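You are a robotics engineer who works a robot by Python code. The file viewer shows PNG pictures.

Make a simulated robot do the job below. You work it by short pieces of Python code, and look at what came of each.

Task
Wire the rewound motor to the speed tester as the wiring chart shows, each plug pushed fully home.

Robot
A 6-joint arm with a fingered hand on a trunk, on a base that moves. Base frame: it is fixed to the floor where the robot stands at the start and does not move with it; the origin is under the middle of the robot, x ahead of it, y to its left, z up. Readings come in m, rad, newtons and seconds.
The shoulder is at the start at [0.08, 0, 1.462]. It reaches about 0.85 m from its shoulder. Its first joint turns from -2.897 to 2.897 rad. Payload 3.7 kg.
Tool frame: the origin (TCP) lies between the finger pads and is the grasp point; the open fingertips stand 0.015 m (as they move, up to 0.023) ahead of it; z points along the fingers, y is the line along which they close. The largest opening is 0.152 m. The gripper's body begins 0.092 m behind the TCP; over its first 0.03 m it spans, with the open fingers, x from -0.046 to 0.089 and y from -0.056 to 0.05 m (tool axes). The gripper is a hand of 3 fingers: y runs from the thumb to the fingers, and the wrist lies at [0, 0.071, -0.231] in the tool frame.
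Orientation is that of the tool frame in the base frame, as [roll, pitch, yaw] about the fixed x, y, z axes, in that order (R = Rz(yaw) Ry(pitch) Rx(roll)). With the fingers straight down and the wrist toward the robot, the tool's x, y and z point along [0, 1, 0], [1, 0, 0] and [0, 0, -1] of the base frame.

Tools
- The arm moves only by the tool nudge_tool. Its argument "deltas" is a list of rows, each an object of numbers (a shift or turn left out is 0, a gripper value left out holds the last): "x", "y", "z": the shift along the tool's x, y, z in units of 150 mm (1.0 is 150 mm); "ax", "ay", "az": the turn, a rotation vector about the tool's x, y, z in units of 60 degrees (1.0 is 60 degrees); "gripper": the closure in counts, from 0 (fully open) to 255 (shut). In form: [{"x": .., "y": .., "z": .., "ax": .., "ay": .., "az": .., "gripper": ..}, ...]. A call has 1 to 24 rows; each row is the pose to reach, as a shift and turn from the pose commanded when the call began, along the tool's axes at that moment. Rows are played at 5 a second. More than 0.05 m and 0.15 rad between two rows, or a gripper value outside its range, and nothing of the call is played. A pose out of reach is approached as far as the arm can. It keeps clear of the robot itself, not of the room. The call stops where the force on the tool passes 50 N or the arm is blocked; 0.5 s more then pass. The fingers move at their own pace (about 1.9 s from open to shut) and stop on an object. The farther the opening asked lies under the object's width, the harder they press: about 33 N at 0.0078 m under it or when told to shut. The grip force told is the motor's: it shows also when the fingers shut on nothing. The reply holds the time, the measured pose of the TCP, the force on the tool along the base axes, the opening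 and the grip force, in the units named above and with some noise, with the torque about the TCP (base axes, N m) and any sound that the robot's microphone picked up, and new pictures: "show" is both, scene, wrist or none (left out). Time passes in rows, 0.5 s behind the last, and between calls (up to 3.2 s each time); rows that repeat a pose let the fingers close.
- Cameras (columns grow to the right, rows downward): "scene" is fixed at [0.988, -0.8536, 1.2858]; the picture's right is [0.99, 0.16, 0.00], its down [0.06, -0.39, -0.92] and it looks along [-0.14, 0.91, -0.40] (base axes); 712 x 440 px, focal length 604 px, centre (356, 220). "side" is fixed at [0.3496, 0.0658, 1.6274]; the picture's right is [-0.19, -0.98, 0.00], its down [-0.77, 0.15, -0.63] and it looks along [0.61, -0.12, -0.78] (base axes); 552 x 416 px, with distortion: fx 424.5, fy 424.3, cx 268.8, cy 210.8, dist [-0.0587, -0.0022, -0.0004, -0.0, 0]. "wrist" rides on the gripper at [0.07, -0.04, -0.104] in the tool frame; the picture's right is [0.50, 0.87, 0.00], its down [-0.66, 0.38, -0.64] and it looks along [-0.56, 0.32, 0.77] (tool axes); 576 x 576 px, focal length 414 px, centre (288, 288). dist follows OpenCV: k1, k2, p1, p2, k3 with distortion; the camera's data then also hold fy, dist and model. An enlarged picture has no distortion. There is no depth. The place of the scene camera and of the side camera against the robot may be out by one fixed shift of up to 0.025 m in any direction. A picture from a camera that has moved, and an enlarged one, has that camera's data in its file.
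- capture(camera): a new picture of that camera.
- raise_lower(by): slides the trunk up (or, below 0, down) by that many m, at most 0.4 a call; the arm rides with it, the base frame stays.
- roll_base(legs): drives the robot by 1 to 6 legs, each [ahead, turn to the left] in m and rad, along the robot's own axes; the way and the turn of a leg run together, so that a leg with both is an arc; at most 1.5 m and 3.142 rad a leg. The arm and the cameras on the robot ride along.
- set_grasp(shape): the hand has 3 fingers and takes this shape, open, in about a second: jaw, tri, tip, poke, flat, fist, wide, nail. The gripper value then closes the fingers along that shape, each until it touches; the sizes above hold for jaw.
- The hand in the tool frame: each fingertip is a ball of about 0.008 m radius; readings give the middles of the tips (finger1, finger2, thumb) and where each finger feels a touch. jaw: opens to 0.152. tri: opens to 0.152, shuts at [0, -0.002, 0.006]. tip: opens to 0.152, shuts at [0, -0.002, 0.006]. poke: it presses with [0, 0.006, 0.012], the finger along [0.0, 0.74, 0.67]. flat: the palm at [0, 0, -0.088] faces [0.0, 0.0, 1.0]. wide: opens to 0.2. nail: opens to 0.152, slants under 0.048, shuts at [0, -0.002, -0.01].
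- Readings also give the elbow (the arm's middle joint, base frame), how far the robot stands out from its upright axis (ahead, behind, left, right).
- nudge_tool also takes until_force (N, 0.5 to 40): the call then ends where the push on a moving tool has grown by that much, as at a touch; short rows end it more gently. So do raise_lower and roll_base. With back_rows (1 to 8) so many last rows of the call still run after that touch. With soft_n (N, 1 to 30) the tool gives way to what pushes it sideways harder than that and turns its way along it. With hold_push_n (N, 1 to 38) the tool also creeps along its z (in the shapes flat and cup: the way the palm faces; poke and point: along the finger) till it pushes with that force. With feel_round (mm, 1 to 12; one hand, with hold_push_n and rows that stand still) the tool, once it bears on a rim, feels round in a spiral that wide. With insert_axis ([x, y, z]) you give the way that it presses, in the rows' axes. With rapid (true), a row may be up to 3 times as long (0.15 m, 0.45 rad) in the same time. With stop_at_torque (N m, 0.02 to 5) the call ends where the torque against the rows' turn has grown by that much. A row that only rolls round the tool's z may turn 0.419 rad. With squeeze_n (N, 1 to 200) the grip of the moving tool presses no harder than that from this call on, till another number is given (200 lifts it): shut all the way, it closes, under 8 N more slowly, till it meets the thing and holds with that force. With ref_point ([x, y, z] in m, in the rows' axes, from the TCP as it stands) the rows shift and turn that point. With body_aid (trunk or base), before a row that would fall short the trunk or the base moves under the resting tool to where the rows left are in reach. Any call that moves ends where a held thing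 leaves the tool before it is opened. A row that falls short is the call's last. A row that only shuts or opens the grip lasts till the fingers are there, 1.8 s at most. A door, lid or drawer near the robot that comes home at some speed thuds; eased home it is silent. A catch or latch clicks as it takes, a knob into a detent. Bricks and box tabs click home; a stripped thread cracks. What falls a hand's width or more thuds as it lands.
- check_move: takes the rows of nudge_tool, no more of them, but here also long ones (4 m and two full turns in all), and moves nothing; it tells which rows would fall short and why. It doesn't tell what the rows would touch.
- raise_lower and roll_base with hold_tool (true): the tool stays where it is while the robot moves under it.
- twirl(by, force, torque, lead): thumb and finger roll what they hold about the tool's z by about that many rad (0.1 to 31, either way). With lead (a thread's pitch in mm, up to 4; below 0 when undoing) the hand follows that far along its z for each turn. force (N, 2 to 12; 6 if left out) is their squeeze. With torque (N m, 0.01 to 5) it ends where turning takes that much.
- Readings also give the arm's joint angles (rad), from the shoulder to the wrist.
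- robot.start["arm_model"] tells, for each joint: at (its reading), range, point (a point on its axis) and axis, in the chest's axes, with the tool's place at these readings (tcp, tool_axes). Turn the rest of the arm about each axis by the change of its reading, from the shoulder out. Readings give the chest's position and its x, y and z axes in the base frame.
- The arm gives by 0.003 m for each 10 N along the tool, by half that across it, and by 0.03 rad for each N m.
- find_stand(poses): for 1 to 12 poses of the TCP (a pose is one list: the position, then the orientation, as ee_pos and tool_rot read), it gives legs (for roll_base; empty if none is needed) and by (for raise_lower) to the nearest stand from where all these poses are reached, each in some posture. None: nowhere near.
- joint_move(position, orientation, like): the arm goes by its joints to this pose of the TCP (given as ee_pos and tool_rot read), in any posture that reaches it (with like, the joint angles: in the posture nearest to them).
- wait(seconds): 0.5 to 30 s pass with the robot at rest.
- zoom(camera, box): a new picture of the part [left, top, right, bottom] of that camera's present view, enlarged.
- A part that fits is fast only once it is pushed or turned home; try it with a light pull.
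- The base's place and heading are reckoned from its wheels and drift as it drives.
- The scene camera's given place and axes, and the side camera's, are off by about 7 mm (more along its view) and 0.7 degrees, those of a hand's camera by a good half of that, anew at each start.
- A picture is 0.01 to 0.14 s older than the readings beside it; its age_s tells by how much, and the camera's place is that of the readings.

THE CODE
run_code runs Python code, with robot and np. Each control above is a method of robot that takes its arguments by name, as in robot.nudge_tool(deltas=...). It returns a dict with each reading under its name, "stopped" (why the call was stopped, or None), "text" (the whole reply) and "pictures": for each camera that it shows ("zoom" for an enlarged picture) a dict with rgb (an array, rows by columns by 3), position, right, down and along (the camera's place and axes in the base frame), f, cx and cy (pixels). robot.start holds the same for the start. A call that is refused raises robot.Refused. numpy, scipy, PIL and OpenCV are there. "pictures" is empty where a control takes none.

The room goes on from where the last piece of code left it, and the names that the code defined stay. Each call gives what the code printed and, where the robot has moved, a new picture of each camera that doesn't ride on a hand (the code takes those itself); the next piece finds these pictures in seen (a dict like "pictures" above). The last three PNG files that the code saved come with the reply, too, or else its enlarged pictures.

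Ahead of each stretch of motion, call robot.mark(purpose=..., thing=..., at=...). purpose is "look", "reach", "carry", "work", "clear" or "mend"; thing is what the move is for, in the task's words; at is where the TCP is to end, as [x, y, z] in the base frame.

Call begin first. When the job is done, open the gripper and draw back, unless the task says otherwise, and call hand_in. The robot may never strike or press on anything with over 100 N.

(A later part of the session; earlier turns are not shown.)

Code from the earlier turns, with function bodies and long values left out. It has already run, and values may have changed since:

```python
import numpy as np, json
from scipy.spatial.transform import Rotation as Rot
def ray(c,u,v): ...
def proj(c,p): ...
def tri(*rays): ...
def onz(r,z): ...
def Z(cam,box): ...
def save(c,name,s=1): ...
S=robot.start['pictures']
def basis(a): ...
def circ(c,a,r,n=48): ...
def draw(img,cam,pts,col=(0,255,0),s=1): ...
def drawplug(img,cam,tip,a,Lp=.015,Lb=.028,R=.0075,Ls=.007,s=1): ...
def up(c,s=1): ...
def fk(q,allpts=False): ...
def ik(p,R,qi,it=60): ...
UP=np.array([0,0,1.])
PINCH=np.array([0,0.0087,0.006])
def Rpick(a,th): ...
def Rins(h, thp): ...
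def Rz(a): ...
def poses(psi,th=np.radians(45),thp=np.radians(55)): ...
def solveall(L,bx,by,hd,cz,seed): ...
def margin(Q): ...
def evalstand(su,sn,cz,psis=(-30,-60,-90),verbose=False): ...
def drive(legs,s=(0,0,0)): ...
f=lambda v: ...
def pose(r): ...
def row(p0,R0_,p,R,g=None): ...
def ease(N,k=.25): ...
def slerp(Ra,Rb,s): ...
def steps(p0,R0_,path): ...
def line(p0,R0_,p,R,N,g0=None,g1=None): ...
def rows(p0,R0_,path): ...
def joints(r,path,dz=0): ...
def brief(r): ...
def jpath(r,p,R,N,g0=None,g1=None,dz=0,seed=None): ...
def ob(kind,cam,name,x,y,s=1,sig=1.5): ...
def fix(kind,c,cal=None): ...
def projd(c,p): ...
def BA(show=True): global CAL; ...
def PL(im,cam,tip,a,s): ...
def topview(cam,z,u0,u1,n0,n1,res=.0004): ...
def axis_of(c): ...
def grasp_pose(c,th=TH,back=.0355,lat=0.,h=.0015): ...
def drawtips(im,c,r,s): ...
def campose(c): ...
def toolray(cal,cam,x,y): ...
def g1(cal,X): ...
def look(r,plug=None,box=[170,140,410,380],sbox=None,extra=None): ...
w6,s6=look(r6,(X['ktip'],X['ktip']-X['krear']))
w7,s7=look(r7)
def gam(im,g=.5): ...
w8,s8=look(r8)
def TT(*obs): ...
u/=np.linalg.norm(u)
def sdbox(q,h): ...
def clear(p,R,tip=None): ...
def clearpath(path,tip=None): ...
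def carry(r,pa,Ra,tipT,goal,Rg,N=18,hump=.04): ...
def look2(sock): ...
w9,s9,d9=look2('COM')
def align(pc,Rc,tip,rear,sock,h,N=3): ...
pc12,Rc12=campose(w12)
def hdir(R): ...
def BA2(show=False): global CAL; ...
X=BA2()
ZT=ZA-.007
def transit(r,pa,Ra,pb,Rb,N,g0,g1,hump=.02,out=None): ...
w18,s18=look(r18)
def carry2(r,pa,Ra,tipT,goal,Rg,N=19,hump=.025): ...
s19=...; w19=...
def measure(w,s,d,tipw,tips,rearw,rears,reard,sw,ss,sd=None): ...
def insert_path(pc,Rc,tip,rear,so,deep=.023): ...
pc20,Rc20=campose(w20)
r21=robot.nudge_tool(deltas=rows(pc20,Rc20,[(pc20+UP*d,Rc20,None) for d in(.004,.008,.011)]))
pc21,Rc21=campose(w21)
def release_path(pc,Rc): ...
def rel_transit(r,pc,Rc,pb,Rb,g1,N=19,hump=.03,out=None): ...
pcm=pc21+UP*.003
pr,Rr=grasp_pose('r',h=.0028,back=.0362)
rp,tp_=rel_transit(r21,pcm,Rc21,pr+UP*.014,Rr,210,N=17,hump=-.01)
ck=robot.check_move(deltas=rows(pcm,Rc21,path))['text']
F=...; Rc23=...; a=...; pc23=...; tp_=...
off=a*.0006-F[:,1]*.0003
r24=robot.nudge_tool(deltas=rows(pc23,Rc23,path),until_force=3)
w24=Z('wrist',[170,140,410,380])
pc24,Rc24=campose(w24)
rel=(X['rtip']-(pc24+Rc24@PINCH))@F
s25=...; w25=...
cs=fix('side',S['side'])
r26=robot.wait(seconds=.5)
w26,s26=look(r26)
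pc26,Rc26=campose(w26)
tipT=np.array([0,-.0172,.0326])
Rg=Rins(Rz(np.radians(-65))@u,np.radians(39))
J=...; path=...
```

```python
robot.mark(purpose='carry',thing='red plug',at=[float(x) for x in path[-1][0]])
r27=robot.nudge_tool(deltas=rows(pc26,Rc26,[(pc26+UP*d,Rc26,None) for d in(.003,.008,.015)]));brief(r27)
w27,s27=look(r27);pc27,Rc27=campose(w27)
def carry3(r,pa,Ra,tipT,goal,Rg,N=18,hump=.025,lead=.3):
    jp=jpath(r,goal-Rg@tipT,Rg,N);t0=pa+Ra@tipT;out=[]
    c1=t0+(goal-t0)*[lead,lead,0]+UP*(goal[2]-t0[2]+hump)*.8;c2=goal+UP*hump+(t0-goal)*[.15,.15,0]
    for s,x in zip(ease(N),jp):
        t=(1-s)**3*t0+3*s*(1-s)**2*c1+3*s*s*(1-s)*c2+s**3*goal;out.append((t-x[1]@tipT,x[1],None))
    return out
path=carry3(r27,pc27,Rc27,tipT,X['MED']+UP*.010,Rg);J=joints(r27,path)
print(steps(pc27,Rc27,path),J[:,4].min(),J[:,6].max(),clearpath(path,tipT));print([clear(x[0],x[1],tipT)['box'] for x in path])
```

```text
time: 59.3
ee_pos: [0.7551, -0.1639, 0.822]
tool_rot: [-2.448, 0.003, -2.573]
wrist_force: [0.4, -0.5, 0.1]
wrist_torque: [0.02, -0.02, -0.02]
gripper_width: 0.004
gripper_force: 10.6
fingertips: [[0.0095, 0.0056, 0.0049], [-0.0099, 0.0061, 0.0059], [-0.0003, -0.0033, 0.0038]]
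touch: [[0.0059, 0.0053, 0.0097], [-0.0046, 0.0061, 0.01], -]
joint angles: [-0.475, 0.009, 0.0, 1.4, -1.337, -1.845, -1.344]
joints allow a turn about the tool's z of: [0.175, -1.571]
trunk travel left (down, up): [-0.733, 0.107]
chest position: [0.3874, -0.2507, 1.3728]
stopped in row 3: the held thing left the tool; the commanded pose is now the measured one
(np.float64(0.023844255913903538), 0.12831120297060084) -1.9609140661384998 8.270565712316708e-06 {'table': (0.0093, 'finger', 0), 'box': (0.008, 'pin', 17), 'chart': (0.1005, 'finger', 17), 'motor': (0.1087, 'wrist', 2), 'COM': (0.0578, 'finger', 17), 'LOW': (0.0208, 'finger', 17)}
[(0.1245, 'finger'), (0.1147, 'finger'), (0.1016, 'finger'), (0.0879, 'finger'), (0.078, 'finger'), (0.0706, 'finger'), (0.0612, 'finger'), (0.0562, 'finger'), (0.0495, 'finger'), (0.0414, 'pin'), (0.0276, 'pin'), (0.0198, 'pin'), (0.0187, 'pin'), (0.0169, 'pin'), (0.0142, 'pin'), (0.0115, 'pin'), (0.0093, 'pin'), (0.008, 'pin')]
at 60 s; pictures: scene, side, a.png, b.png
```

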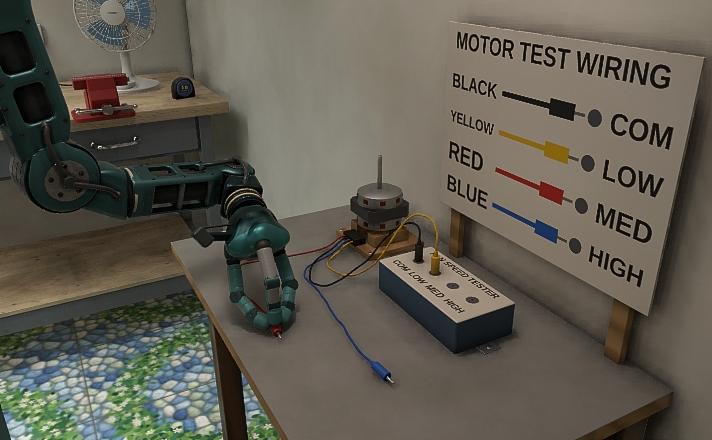

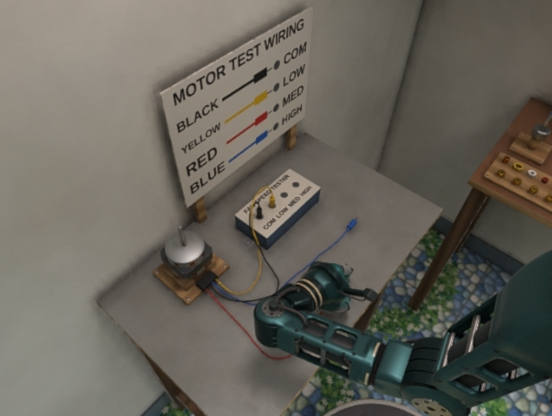

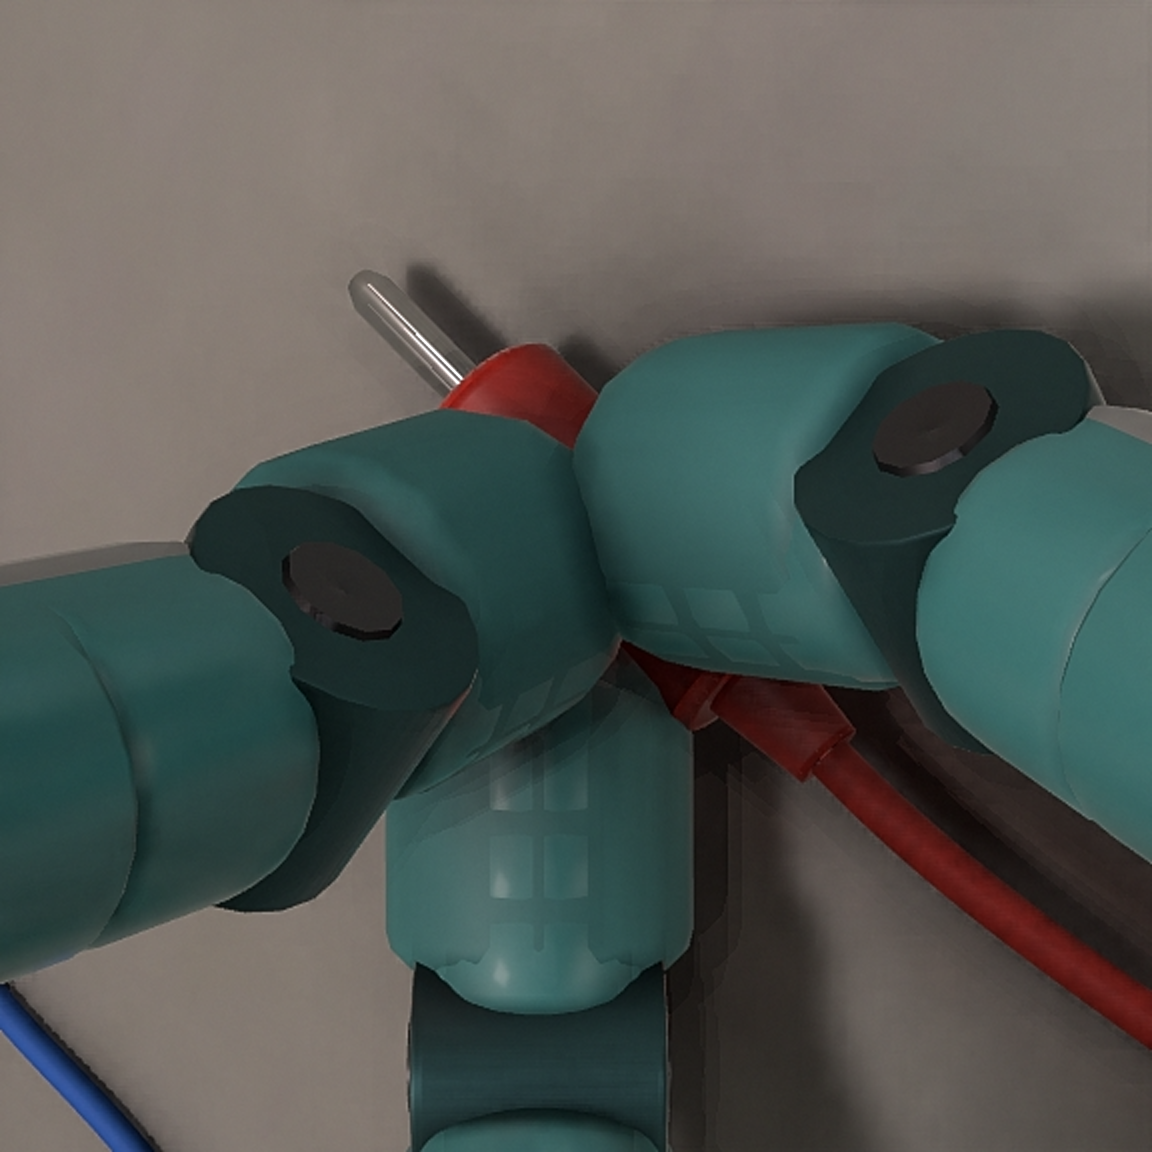

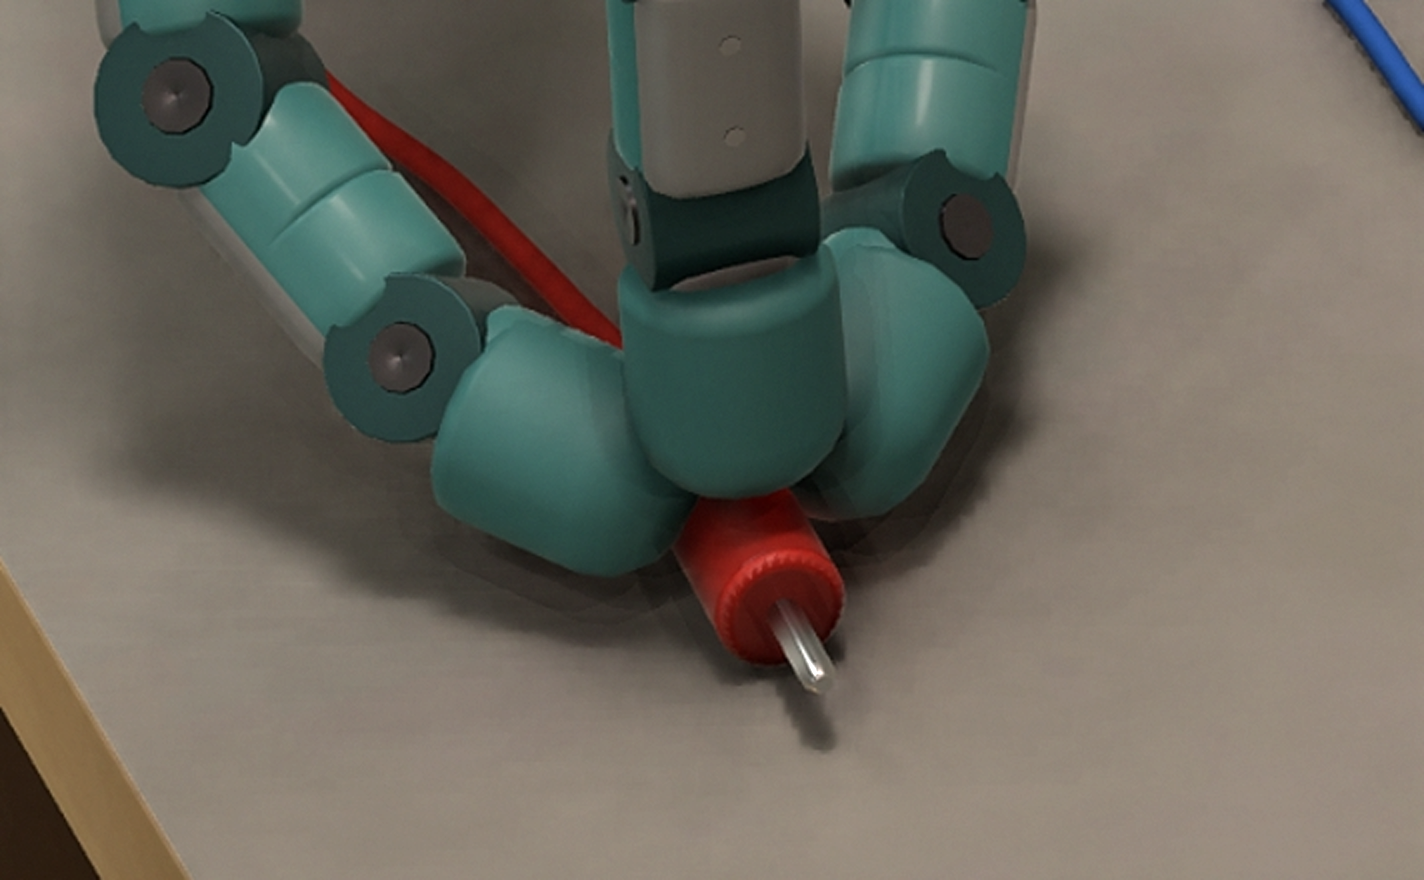

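```python
for nm,w,s,tw,ts in(('black closing',w6,s6,(345,268),(882,660)),('black held',w7,s7,(345,271),(882,646)),('black lifted',w8,s8,(351,270),(892,671)),('yellow held',w18,s18,(339,285),(1013,686)),('red 1',w25,s25,(341,288),(826,662)),('red 2',w26,s26,(339,285),(826,662)),('red now',w27,s27,(357,277),(821,684))):
    t,e=TT(('wrist',w,*tw,2),('scene',s,*ts,2));p,R=campose(w);q=R.T@(t-p)
    print(nm,q,'along',round(-.766*q[1]+.643*q[2],4),'below TCP',round(.643*q[1]+.766*q[2],4),'z',round(t[2],4),np.round(e[0],4))
```

```text
black closing [ 0.0008 -0.0173  0.0334] along 0.0347 below TCP 0.0145 z 0.8061 0.0002
black held [ 0.0007 -0.0173  0.0331] along 0.0345 below TCP 0.0143 z 0.8059 0.0003
black lifted [ 0.0007 -0.0166  0.0344] along 0.0349 below TCP 0.0157 z 0.8187 0.0001
yellow held [-0.0001 -0.0173  0.0324] along 0.0341 below TCP 0.0137 z 0.8071 0.0002
red 1 [ 0.0003 -0.0168  0.0326] along 0.0339 below TCP 0.0142 z 0.8058 0.0004
red 2 [ 0.0004 -0.0171  0.0327] along 0.0341 below TCP 0.014 z 0.8059 0.0004
red now [ 0.0011 -0.0161  0.0336] along 0.0339 below TCP 0.0154 z 0.8072 0.0003
at 60 s; pictures: none, as the robot has not moved
```

```python
r28=robot.nudge_tool(deltas=rows(pc27,Rc27,[(pc27+UP*d,Rc27,None) for d in(.001,.003,.007,.012)]));brief(r28)
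w28,s28=look(r28);pc28,Rc28=campose(w28)
```

```text
time: 62.4
ee_pos: [0.7538, -0.164, 0.8344]
tool_rot: [-2.448, 0.002, -2.574]
wrist_force: [0.3, 0.7, -0.3]
wrist_torque: [0.01, -0.04, -0.01]
gripper_width: 0.0001
gripper_force: 15.4
fingertips: [[0.0104, 0.0051, 0.0058], [-0.0088, 0.0051, 0.0061], [-0.0008, -0.0021, 0.0039]]
touch: [[0.0061, 0.0064, 0.0107], [-0.0054, 0.0065, 0.0109], -]
joint angles: [-0.475, 0.0, 0.0, 1.456, -1.349, -1.857, -1.395]
joints allow a turn about the tool's z of: [0.175, -1.571]
trunk travel left (down, up): [-0.733, 0.107]
chest position: [0.3876, -0.2508, 1.3728]
at 62 s; pictures: scene, side, a.png, b.png
```

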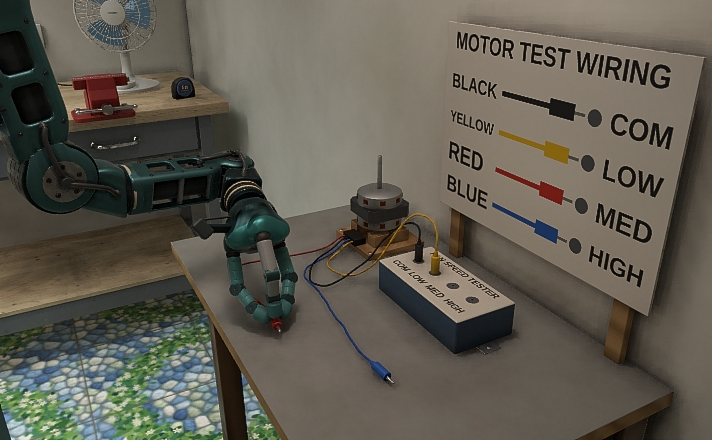

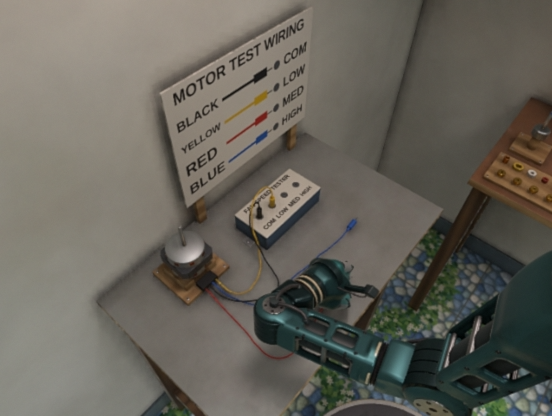

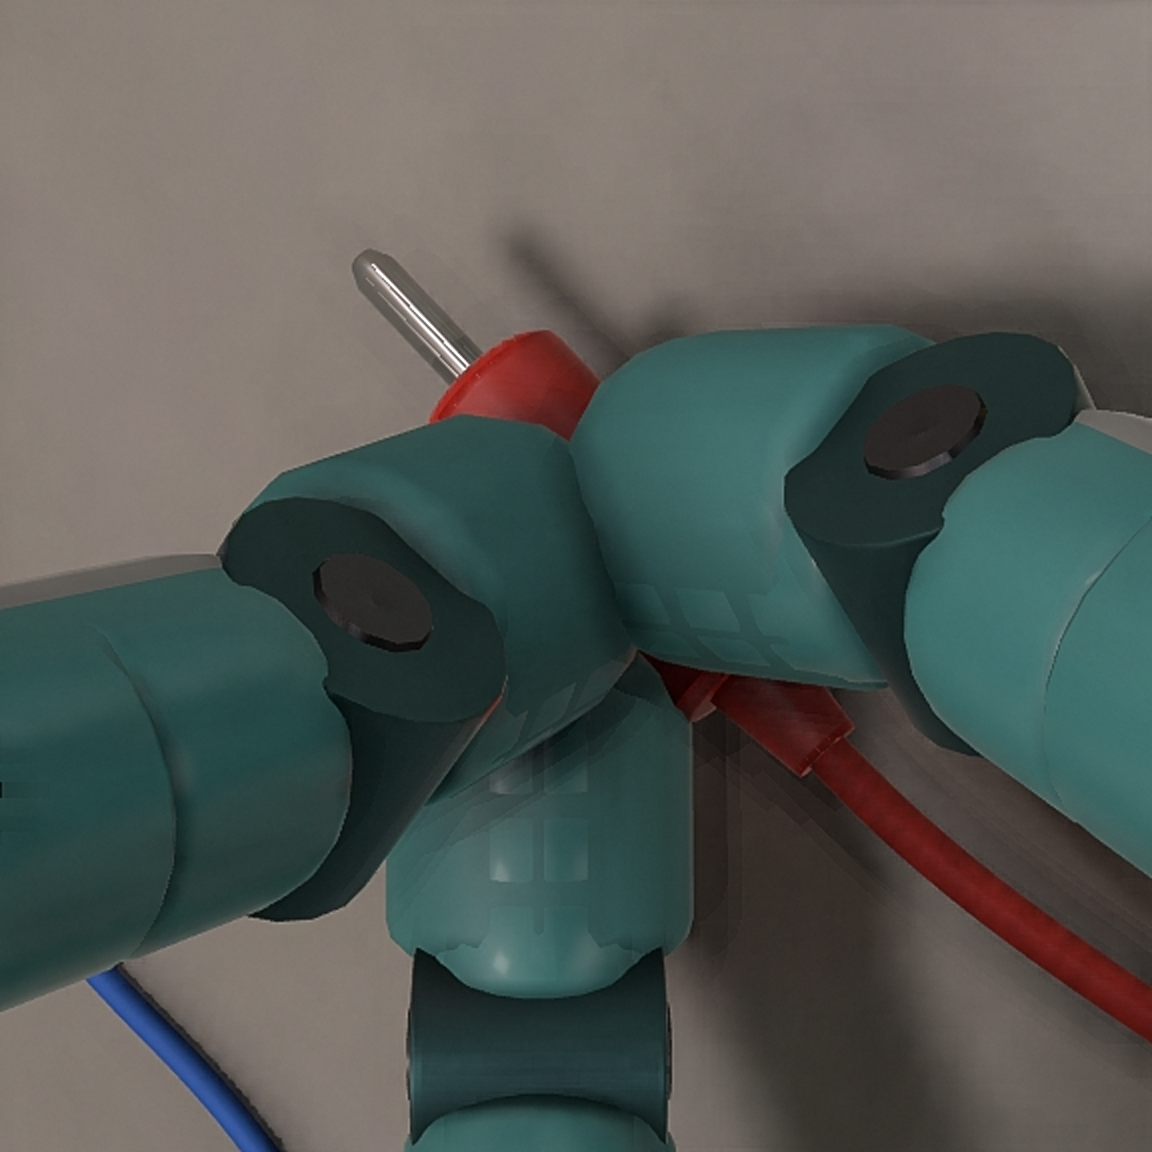

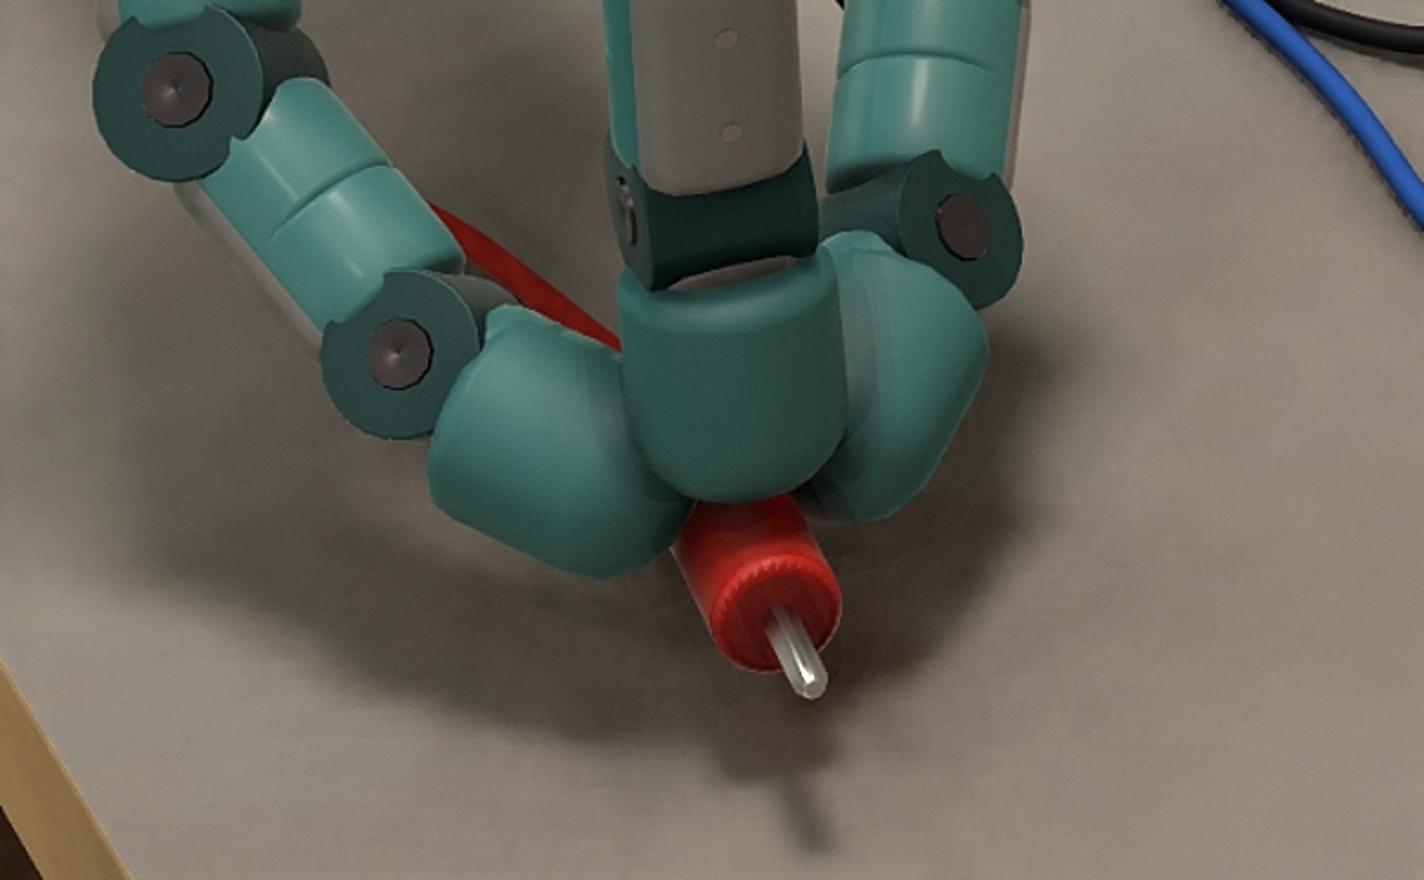

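```python
t,e=TT(('wrist',w28,361,257,2),('scene',s28,812,688,2));tipT=Rc28.T@(t-pc28);print(tipT,e)
Rg=Rins(Rz(np.radians(-65))@u,np.radians(39))
path=carry3(r28,pc28,Rc28,tipT,X['MED']+UP*.010,Rg,N=19,hump=.022,lead=.35);J=joints(r28,path)
cp=clearpath(path,tipT);print(steps(pc28,Rc28,path),J[:,4].min(),cp)
ck=robot.check_move(deltas=rows(pc28,Rc28,path))['text'];print(ck)
if ck.startswith('every row') and min(cp[k][0] for k in('box','COM','LOW'))>.005:
    robot.mark(purpose='carry',thing='red plug',at=[float(x) for x in path[-1][0]])
    r29=robot.nudge_tool(deltas=rows(pc28,Rc28,path));brief(r29)
    w29,s29,d29=look2('MED')
```

```text
[ 0.0022 -0.0164  0.0345] [np.float64(0.00030108188062663566), np.float64(0.00030108188062655857)]
(np.float64(0.022789436648403178), 0.12274019050006817) -1.943968353069363 {'table': (0.0192, 'pin', 0), 'box': (0.008, 'pin', 18), 'chart': (0.1013, 'finger', 18), 'motor': (0.1116, 'wrist', 2), 'COM': (0.0608, 'finger', 16), 'LOW': (0.0236, 'finger', 18)}
every row is in reach
fingertips at the last pose, as now bent (base frame): [[0.989, -0.101, 0.897], [1.005, -0.11, 0.897], [0.995, -0.111, 0.893]]
time: 66.6
ee_pos: [0.9936, -0.1134, 0.8983]
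tool_rot: [2.252, -0.005, 2.663]
wrist_force: [0.3, 0.0, -0.3]
wrist_torque: [-0.01, -0.03, 0.01]
gripper_width: 0.0001
gripper_force: 15.2
fingertips: [[0.0089, 0.0047, 0.0062], [-0.0088, 0.0051, 0.0061], [-0.0008, -0.0021, 0.0039]]
touch: [[0.0059, 0.0062, 0.0099], [-0.0046, 0.0058, 0.0099], -]
joint angles: [0.438, 0.55, 0.0, 1.145, 0.175, -1.613, -1.103]
joints allow a turn about the tool's z of: [1.222, -1.745]
trunk travel left (down, up): [-0.733, 0.107]
chest position: [0.3874, -0.2507, 1.3729]
at 67 s; pictures: scene, side, a.png, b.png, c.png
```

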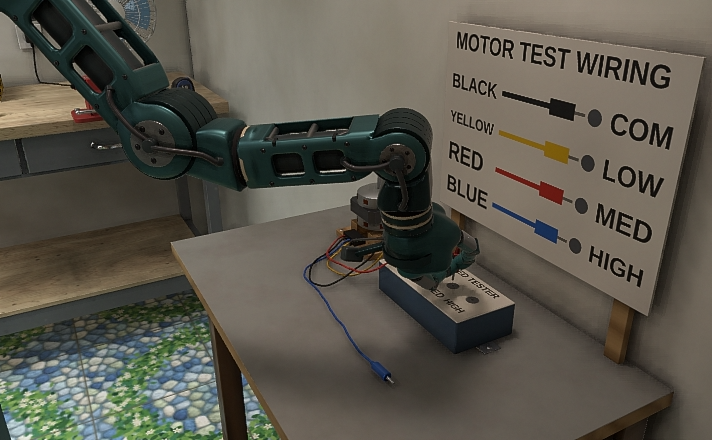

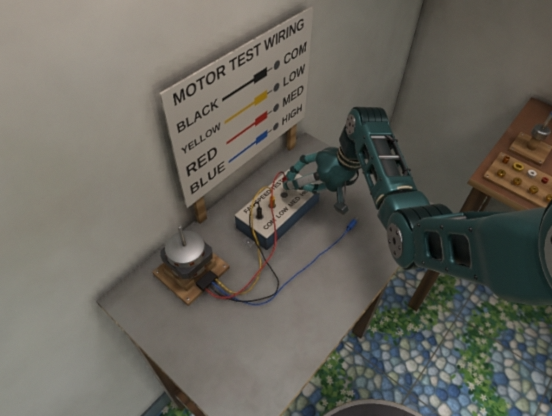

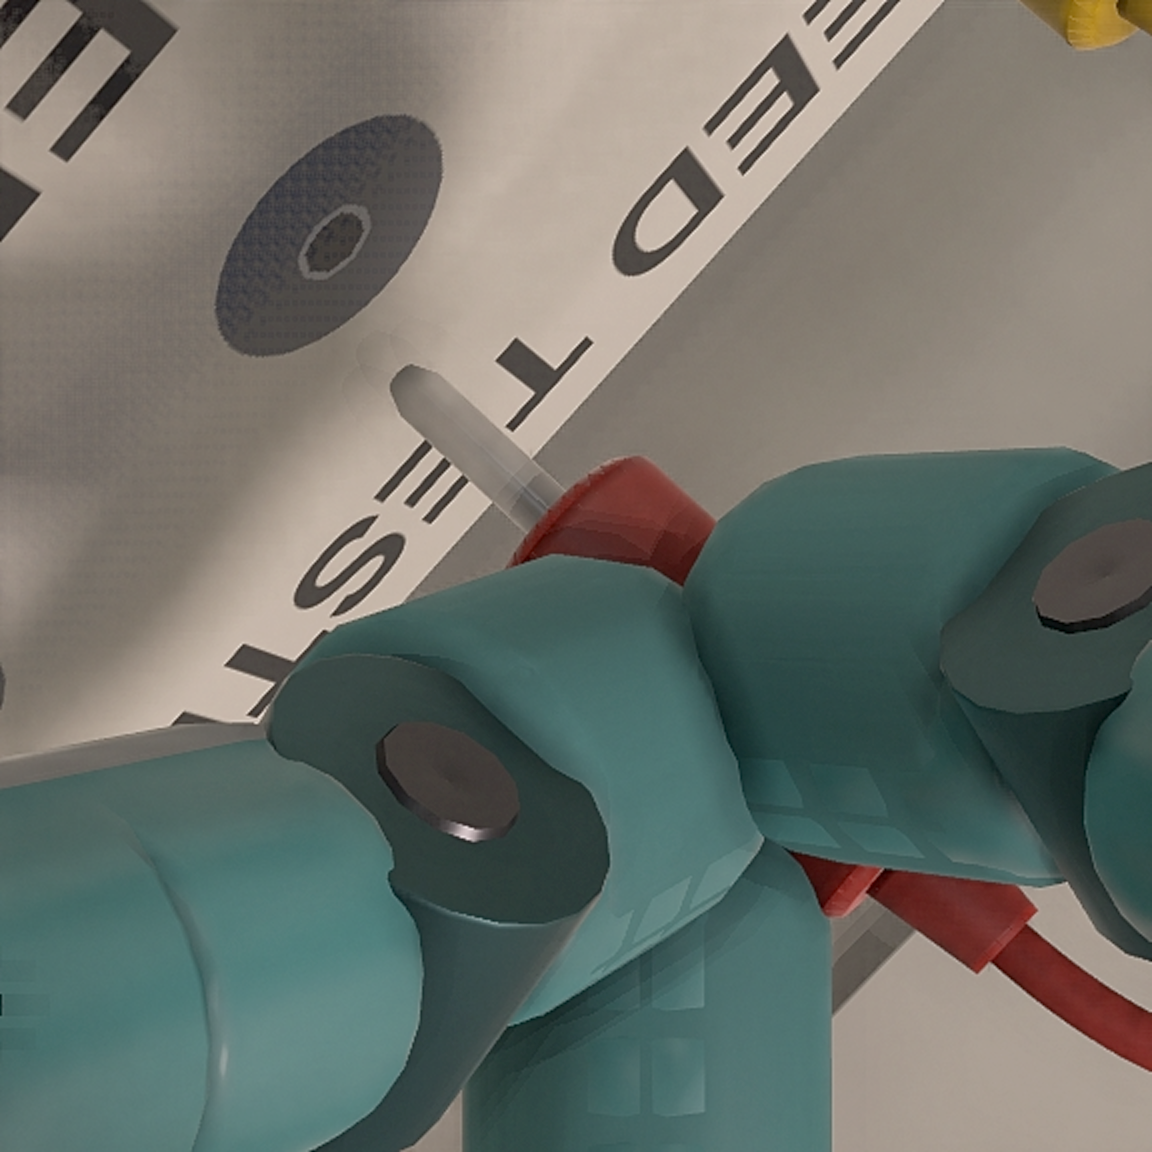

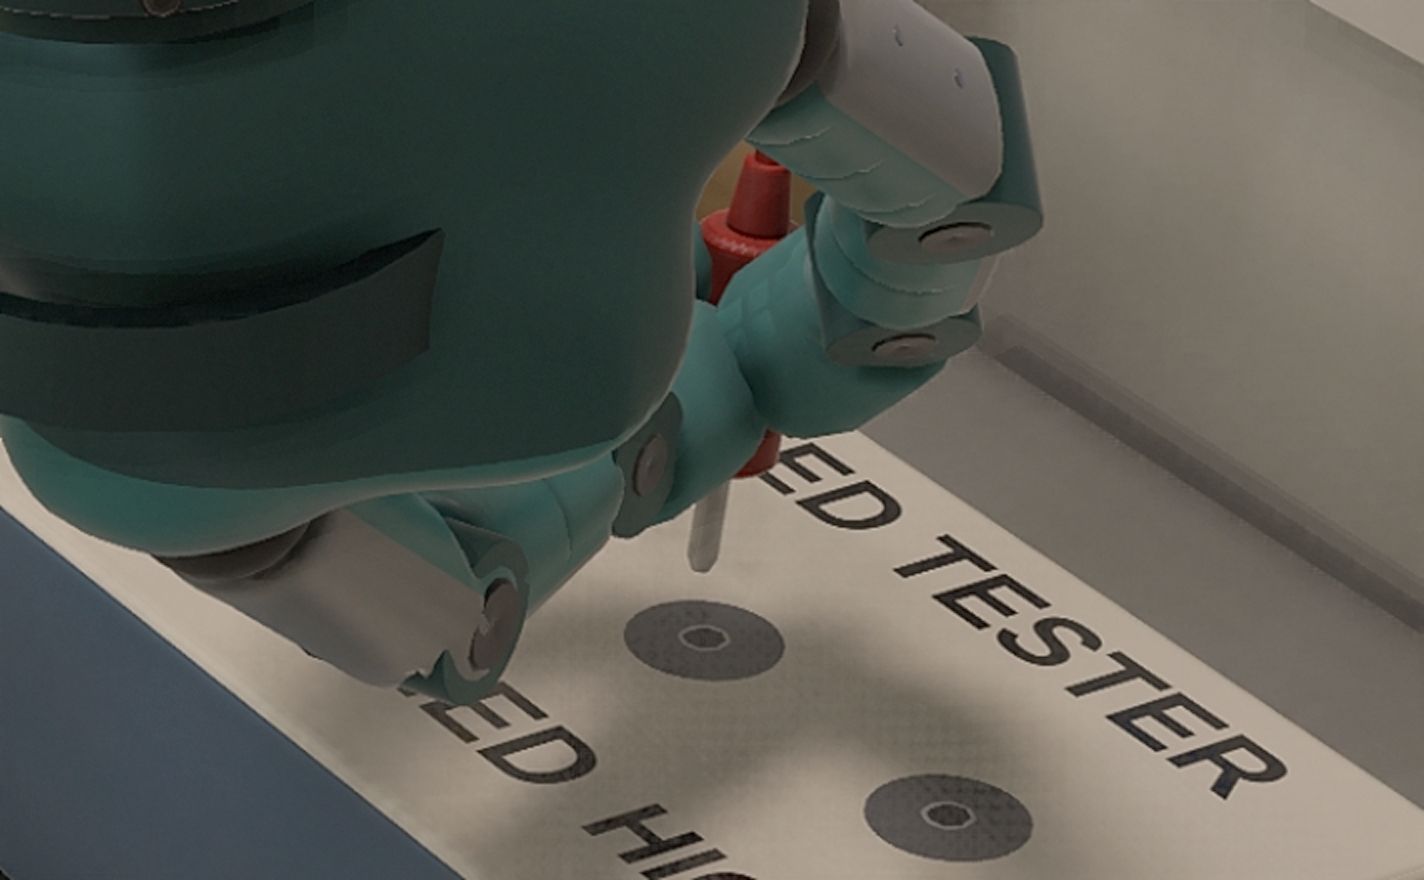

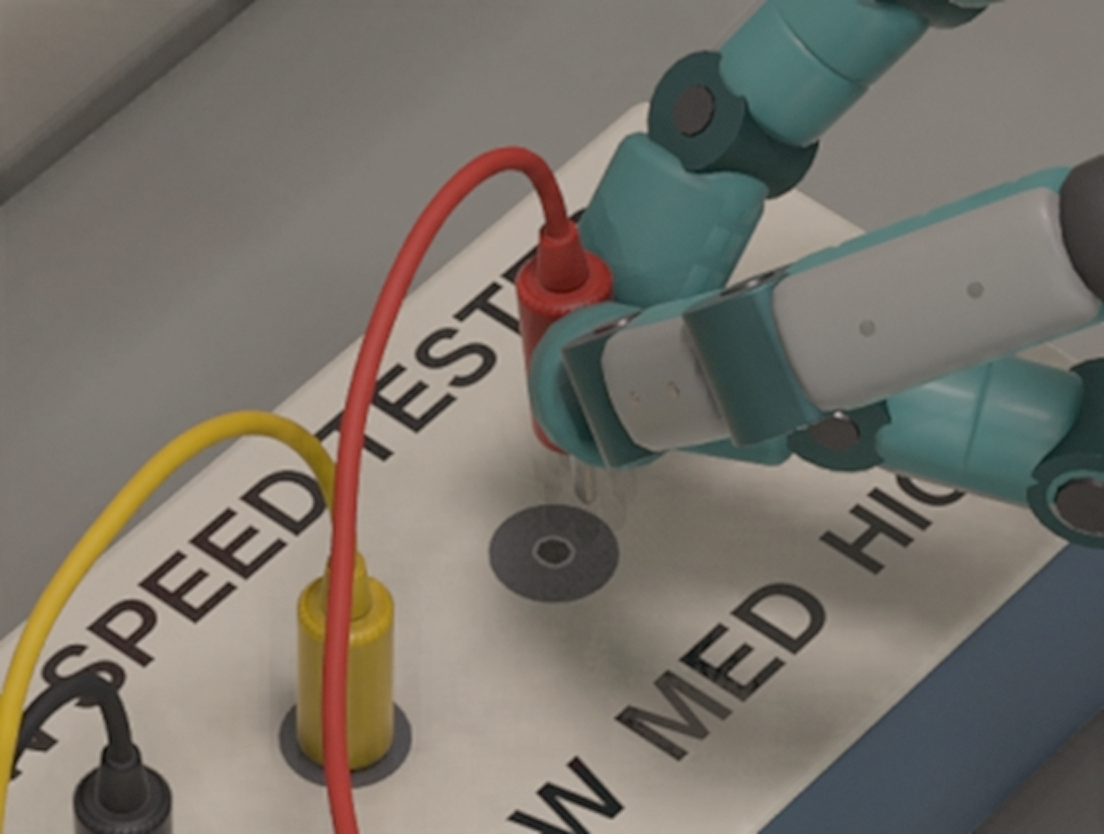

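```python
tip,rear,so=measure(w29,s29,d29,(402,377),(702,569),(1007,940),(767,160),(558,232),(335,242),(704,637),(553,551))
pc29,Rc29=campose(w29);ax=(tip-rear)/np.linalg.norm(tip-rear);aT=Rc29.T@ax;tT=Rc29.T@(tip-pc29)
print('in hand',tT,aT,np.degrees(np.arctan2(aT[2],-aT[1])),TT(('wrist',w29,402,377,2),('scene',s29,702,569,2),('side',d29,586,498,2)))
for nm,w,s,tw,ts,rw,rs in(('black',w9,s9,(413,390),(723,508),(985,963),(742,135)),('yellow',w19,s19,(404,397),(718,579),(979,975),(747,197)),('red',w29,s29,(402,377),(702,569),(1007,940),(767,160))):
    t_=TT(('wrist',w,*tw,2),('scene',s,*ts,2))[0];r_=TT(('wrist',w,*rw,2),('scene',s,*rs,2))[0];p,R=campose(w);t_=R.T@(t_-p);r_=R.T@(r_-p);a_=(t_-r_)/np.linalg.norm(t_-r_)
    c_=t_-a_*((t_-np.array([0,.0055,.0055]))@a_);print(nm,'axis at fingers',c_,'dist from finger line',np.linalg.norm((c_-[0,.0055,.0055])[1:]),'back',np.linalg.norm(t_-c_),np.degrees(np.arctan2(a_[2],-a_[1])))
# thumb joints
dip=TT(('wrist',w29,448,780,2),('side',d29,832,432,2));print('thumb dip',Rc29.T@(dip[0]-pc29),dip[1])
wf=robot.capture(camera='wrist')['pictures']['wrist'];save(wf,'w.png',2)
for psi in(0,-10,-25):
    R=Rz(np.radians(psi))@Rot.from_rotvec(np.cross(ax,-UP)).as_matrix()@Rc29
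    print(psi,clear(X['MED']-UP*.0165-R@tT,R))
print('yellow home',clear(pc20,Rc20),'black home',clear(pc12,Rc12))
```

```text
tip-sock [-0.0008 -0.0041  0.0111] len 0.0498070650643397 axis [-0.086 -0.092 -0.992] [0.0002 0.     0.0002]
rear (3 cams) diff [ 0.0001  0.0004 -0.0002] sock [ 0.0002  0.0004 -0.0002]
in hand [ 0.0012 -0.0179  0.0325] [ 0.0298 -0.8481  0.5289] 31.949648293399285 (array([ 0.9983, -0.0996,  0.8633]), [np.float64(0.00034081183179431263), np.float64(0.000226520502972876), np.float64(0.00022149315783012106)])
black axis at fingers [0.0008 0.01   0.0112] dist from finger line 0.007274896523879763 back 0.03386712215732123 38.55865413975417
yellow axis at fingers [0.0001 0.0096 0.0107] dist from finger line 0.006578270126235702 back 0.03430000288979718 38.07356371359588
red axis at fingers [0.0002 0.0111 0.0145] dist from finger line 0.010570316672535801 back 0.03417743033283253 31.949648293399292
thumb dip [ 0.008  -0.0147 -0.0135] [np.float64(0.00038282764679265397), np.float64(0.0003828276467928875)]
0 {'table': (0.0396, 'thumb'), 'box': (-0.0045, 'thumb'), 'chart': (0.1063, 'finger'), 'motor': (0.1824, 'finger'), 'COM': (0.0575, 'finger'), 'LOW': (0.0209, 'finger')}
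-10 {'table': (0.0396, 'thumb'), 'box': (-0.0039, 'thumb'), 'chart': (0.109, 'finger'), 'motor': (0.1766, 'finger'), 'COM': (0.0517, 'finger'), 'LOW': (0.015, 'finger')}
-25 {'table': (0.0396, 'thumb'), 'box': (-0.0037, 'thumb'), 'chart': (0.1122, 'finger'), 'motor': (0.1633, 'finger'), 'COM': (0.0413, 'finger'), 'LOW': (0.006, 'finger')}
yellow home {'table': (0.0469, 'thumb'), 'box': (-0.0005, 'thumb'), 'chart': (0.1025, 'finger'), 'motor': (0.1389, 'finger'), 'COM': (0.0164, 'finger'), 'LOW': (-0.0047, 'finger')} black home {'table': (0.048, 'thumb'), 'box': (-0.0001, 'thumb'), 'chart': (0.1008, 'finger'), 'motor': (0.1032, 'finger'), 'COM': (-0.0051, 'finger'), 'LOW': (-0.0065, 'finger')}
at 67 s; pictures: w.png
```

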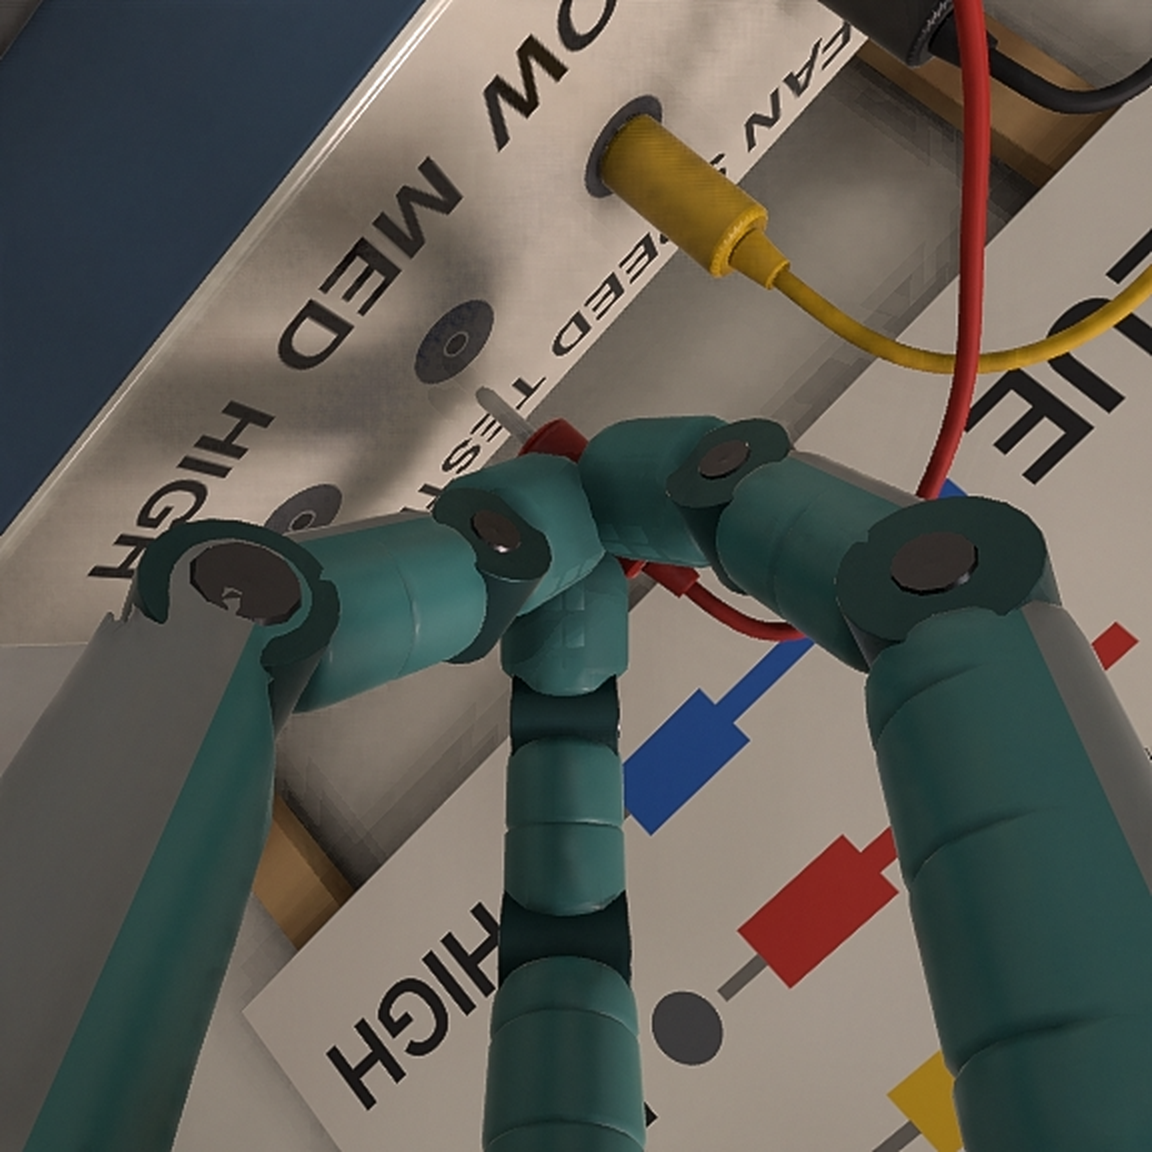

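```python
rear_eff=tip+(rear-tip)*np.array([.74,.74,1])
path=align(pc29,Rc29,tip,rear_eff,so,.003,N=4)
r30=robot.nudge_tool(deltas=rows(pc29,Rc29,path));brief(r30)
w30,s30,d30=look2('MED')
```

```text
time: 67.9
ee_pos: [0.9911, -0.1109, 0.8865]
tool_rot: [2.165, 0.025, 2.663]
wrist_force: [0.6, 0.9, 0.1]
wrist_torque: [0.0, 0.0, 0.0]
gripper_width: 0.0001
gripper_force: 15.3
fingertips: [[0.0089, 0.0047, 0.0062], [-0.0088, 0.0051, 0.0061], [-0.0001, -0.0012, 0.0038]]
touch: [[0.0053, 0.0064, 0.0099], [-0.0053, 0.0062, 0.0109], -]
joint angles: [0.461, 0.503, 0.0, 1.143, 0.243, -1.506, -1.143]
joints allow a turn about the tool's z of: [1.047, -1.571]
trunk travel left (down, up): [-0.733, 0.107]
chest position: [0.3876, -0.2509, 1.3728]
at 68 s; pictures: scene, side, a.png, b.png, c.png
```

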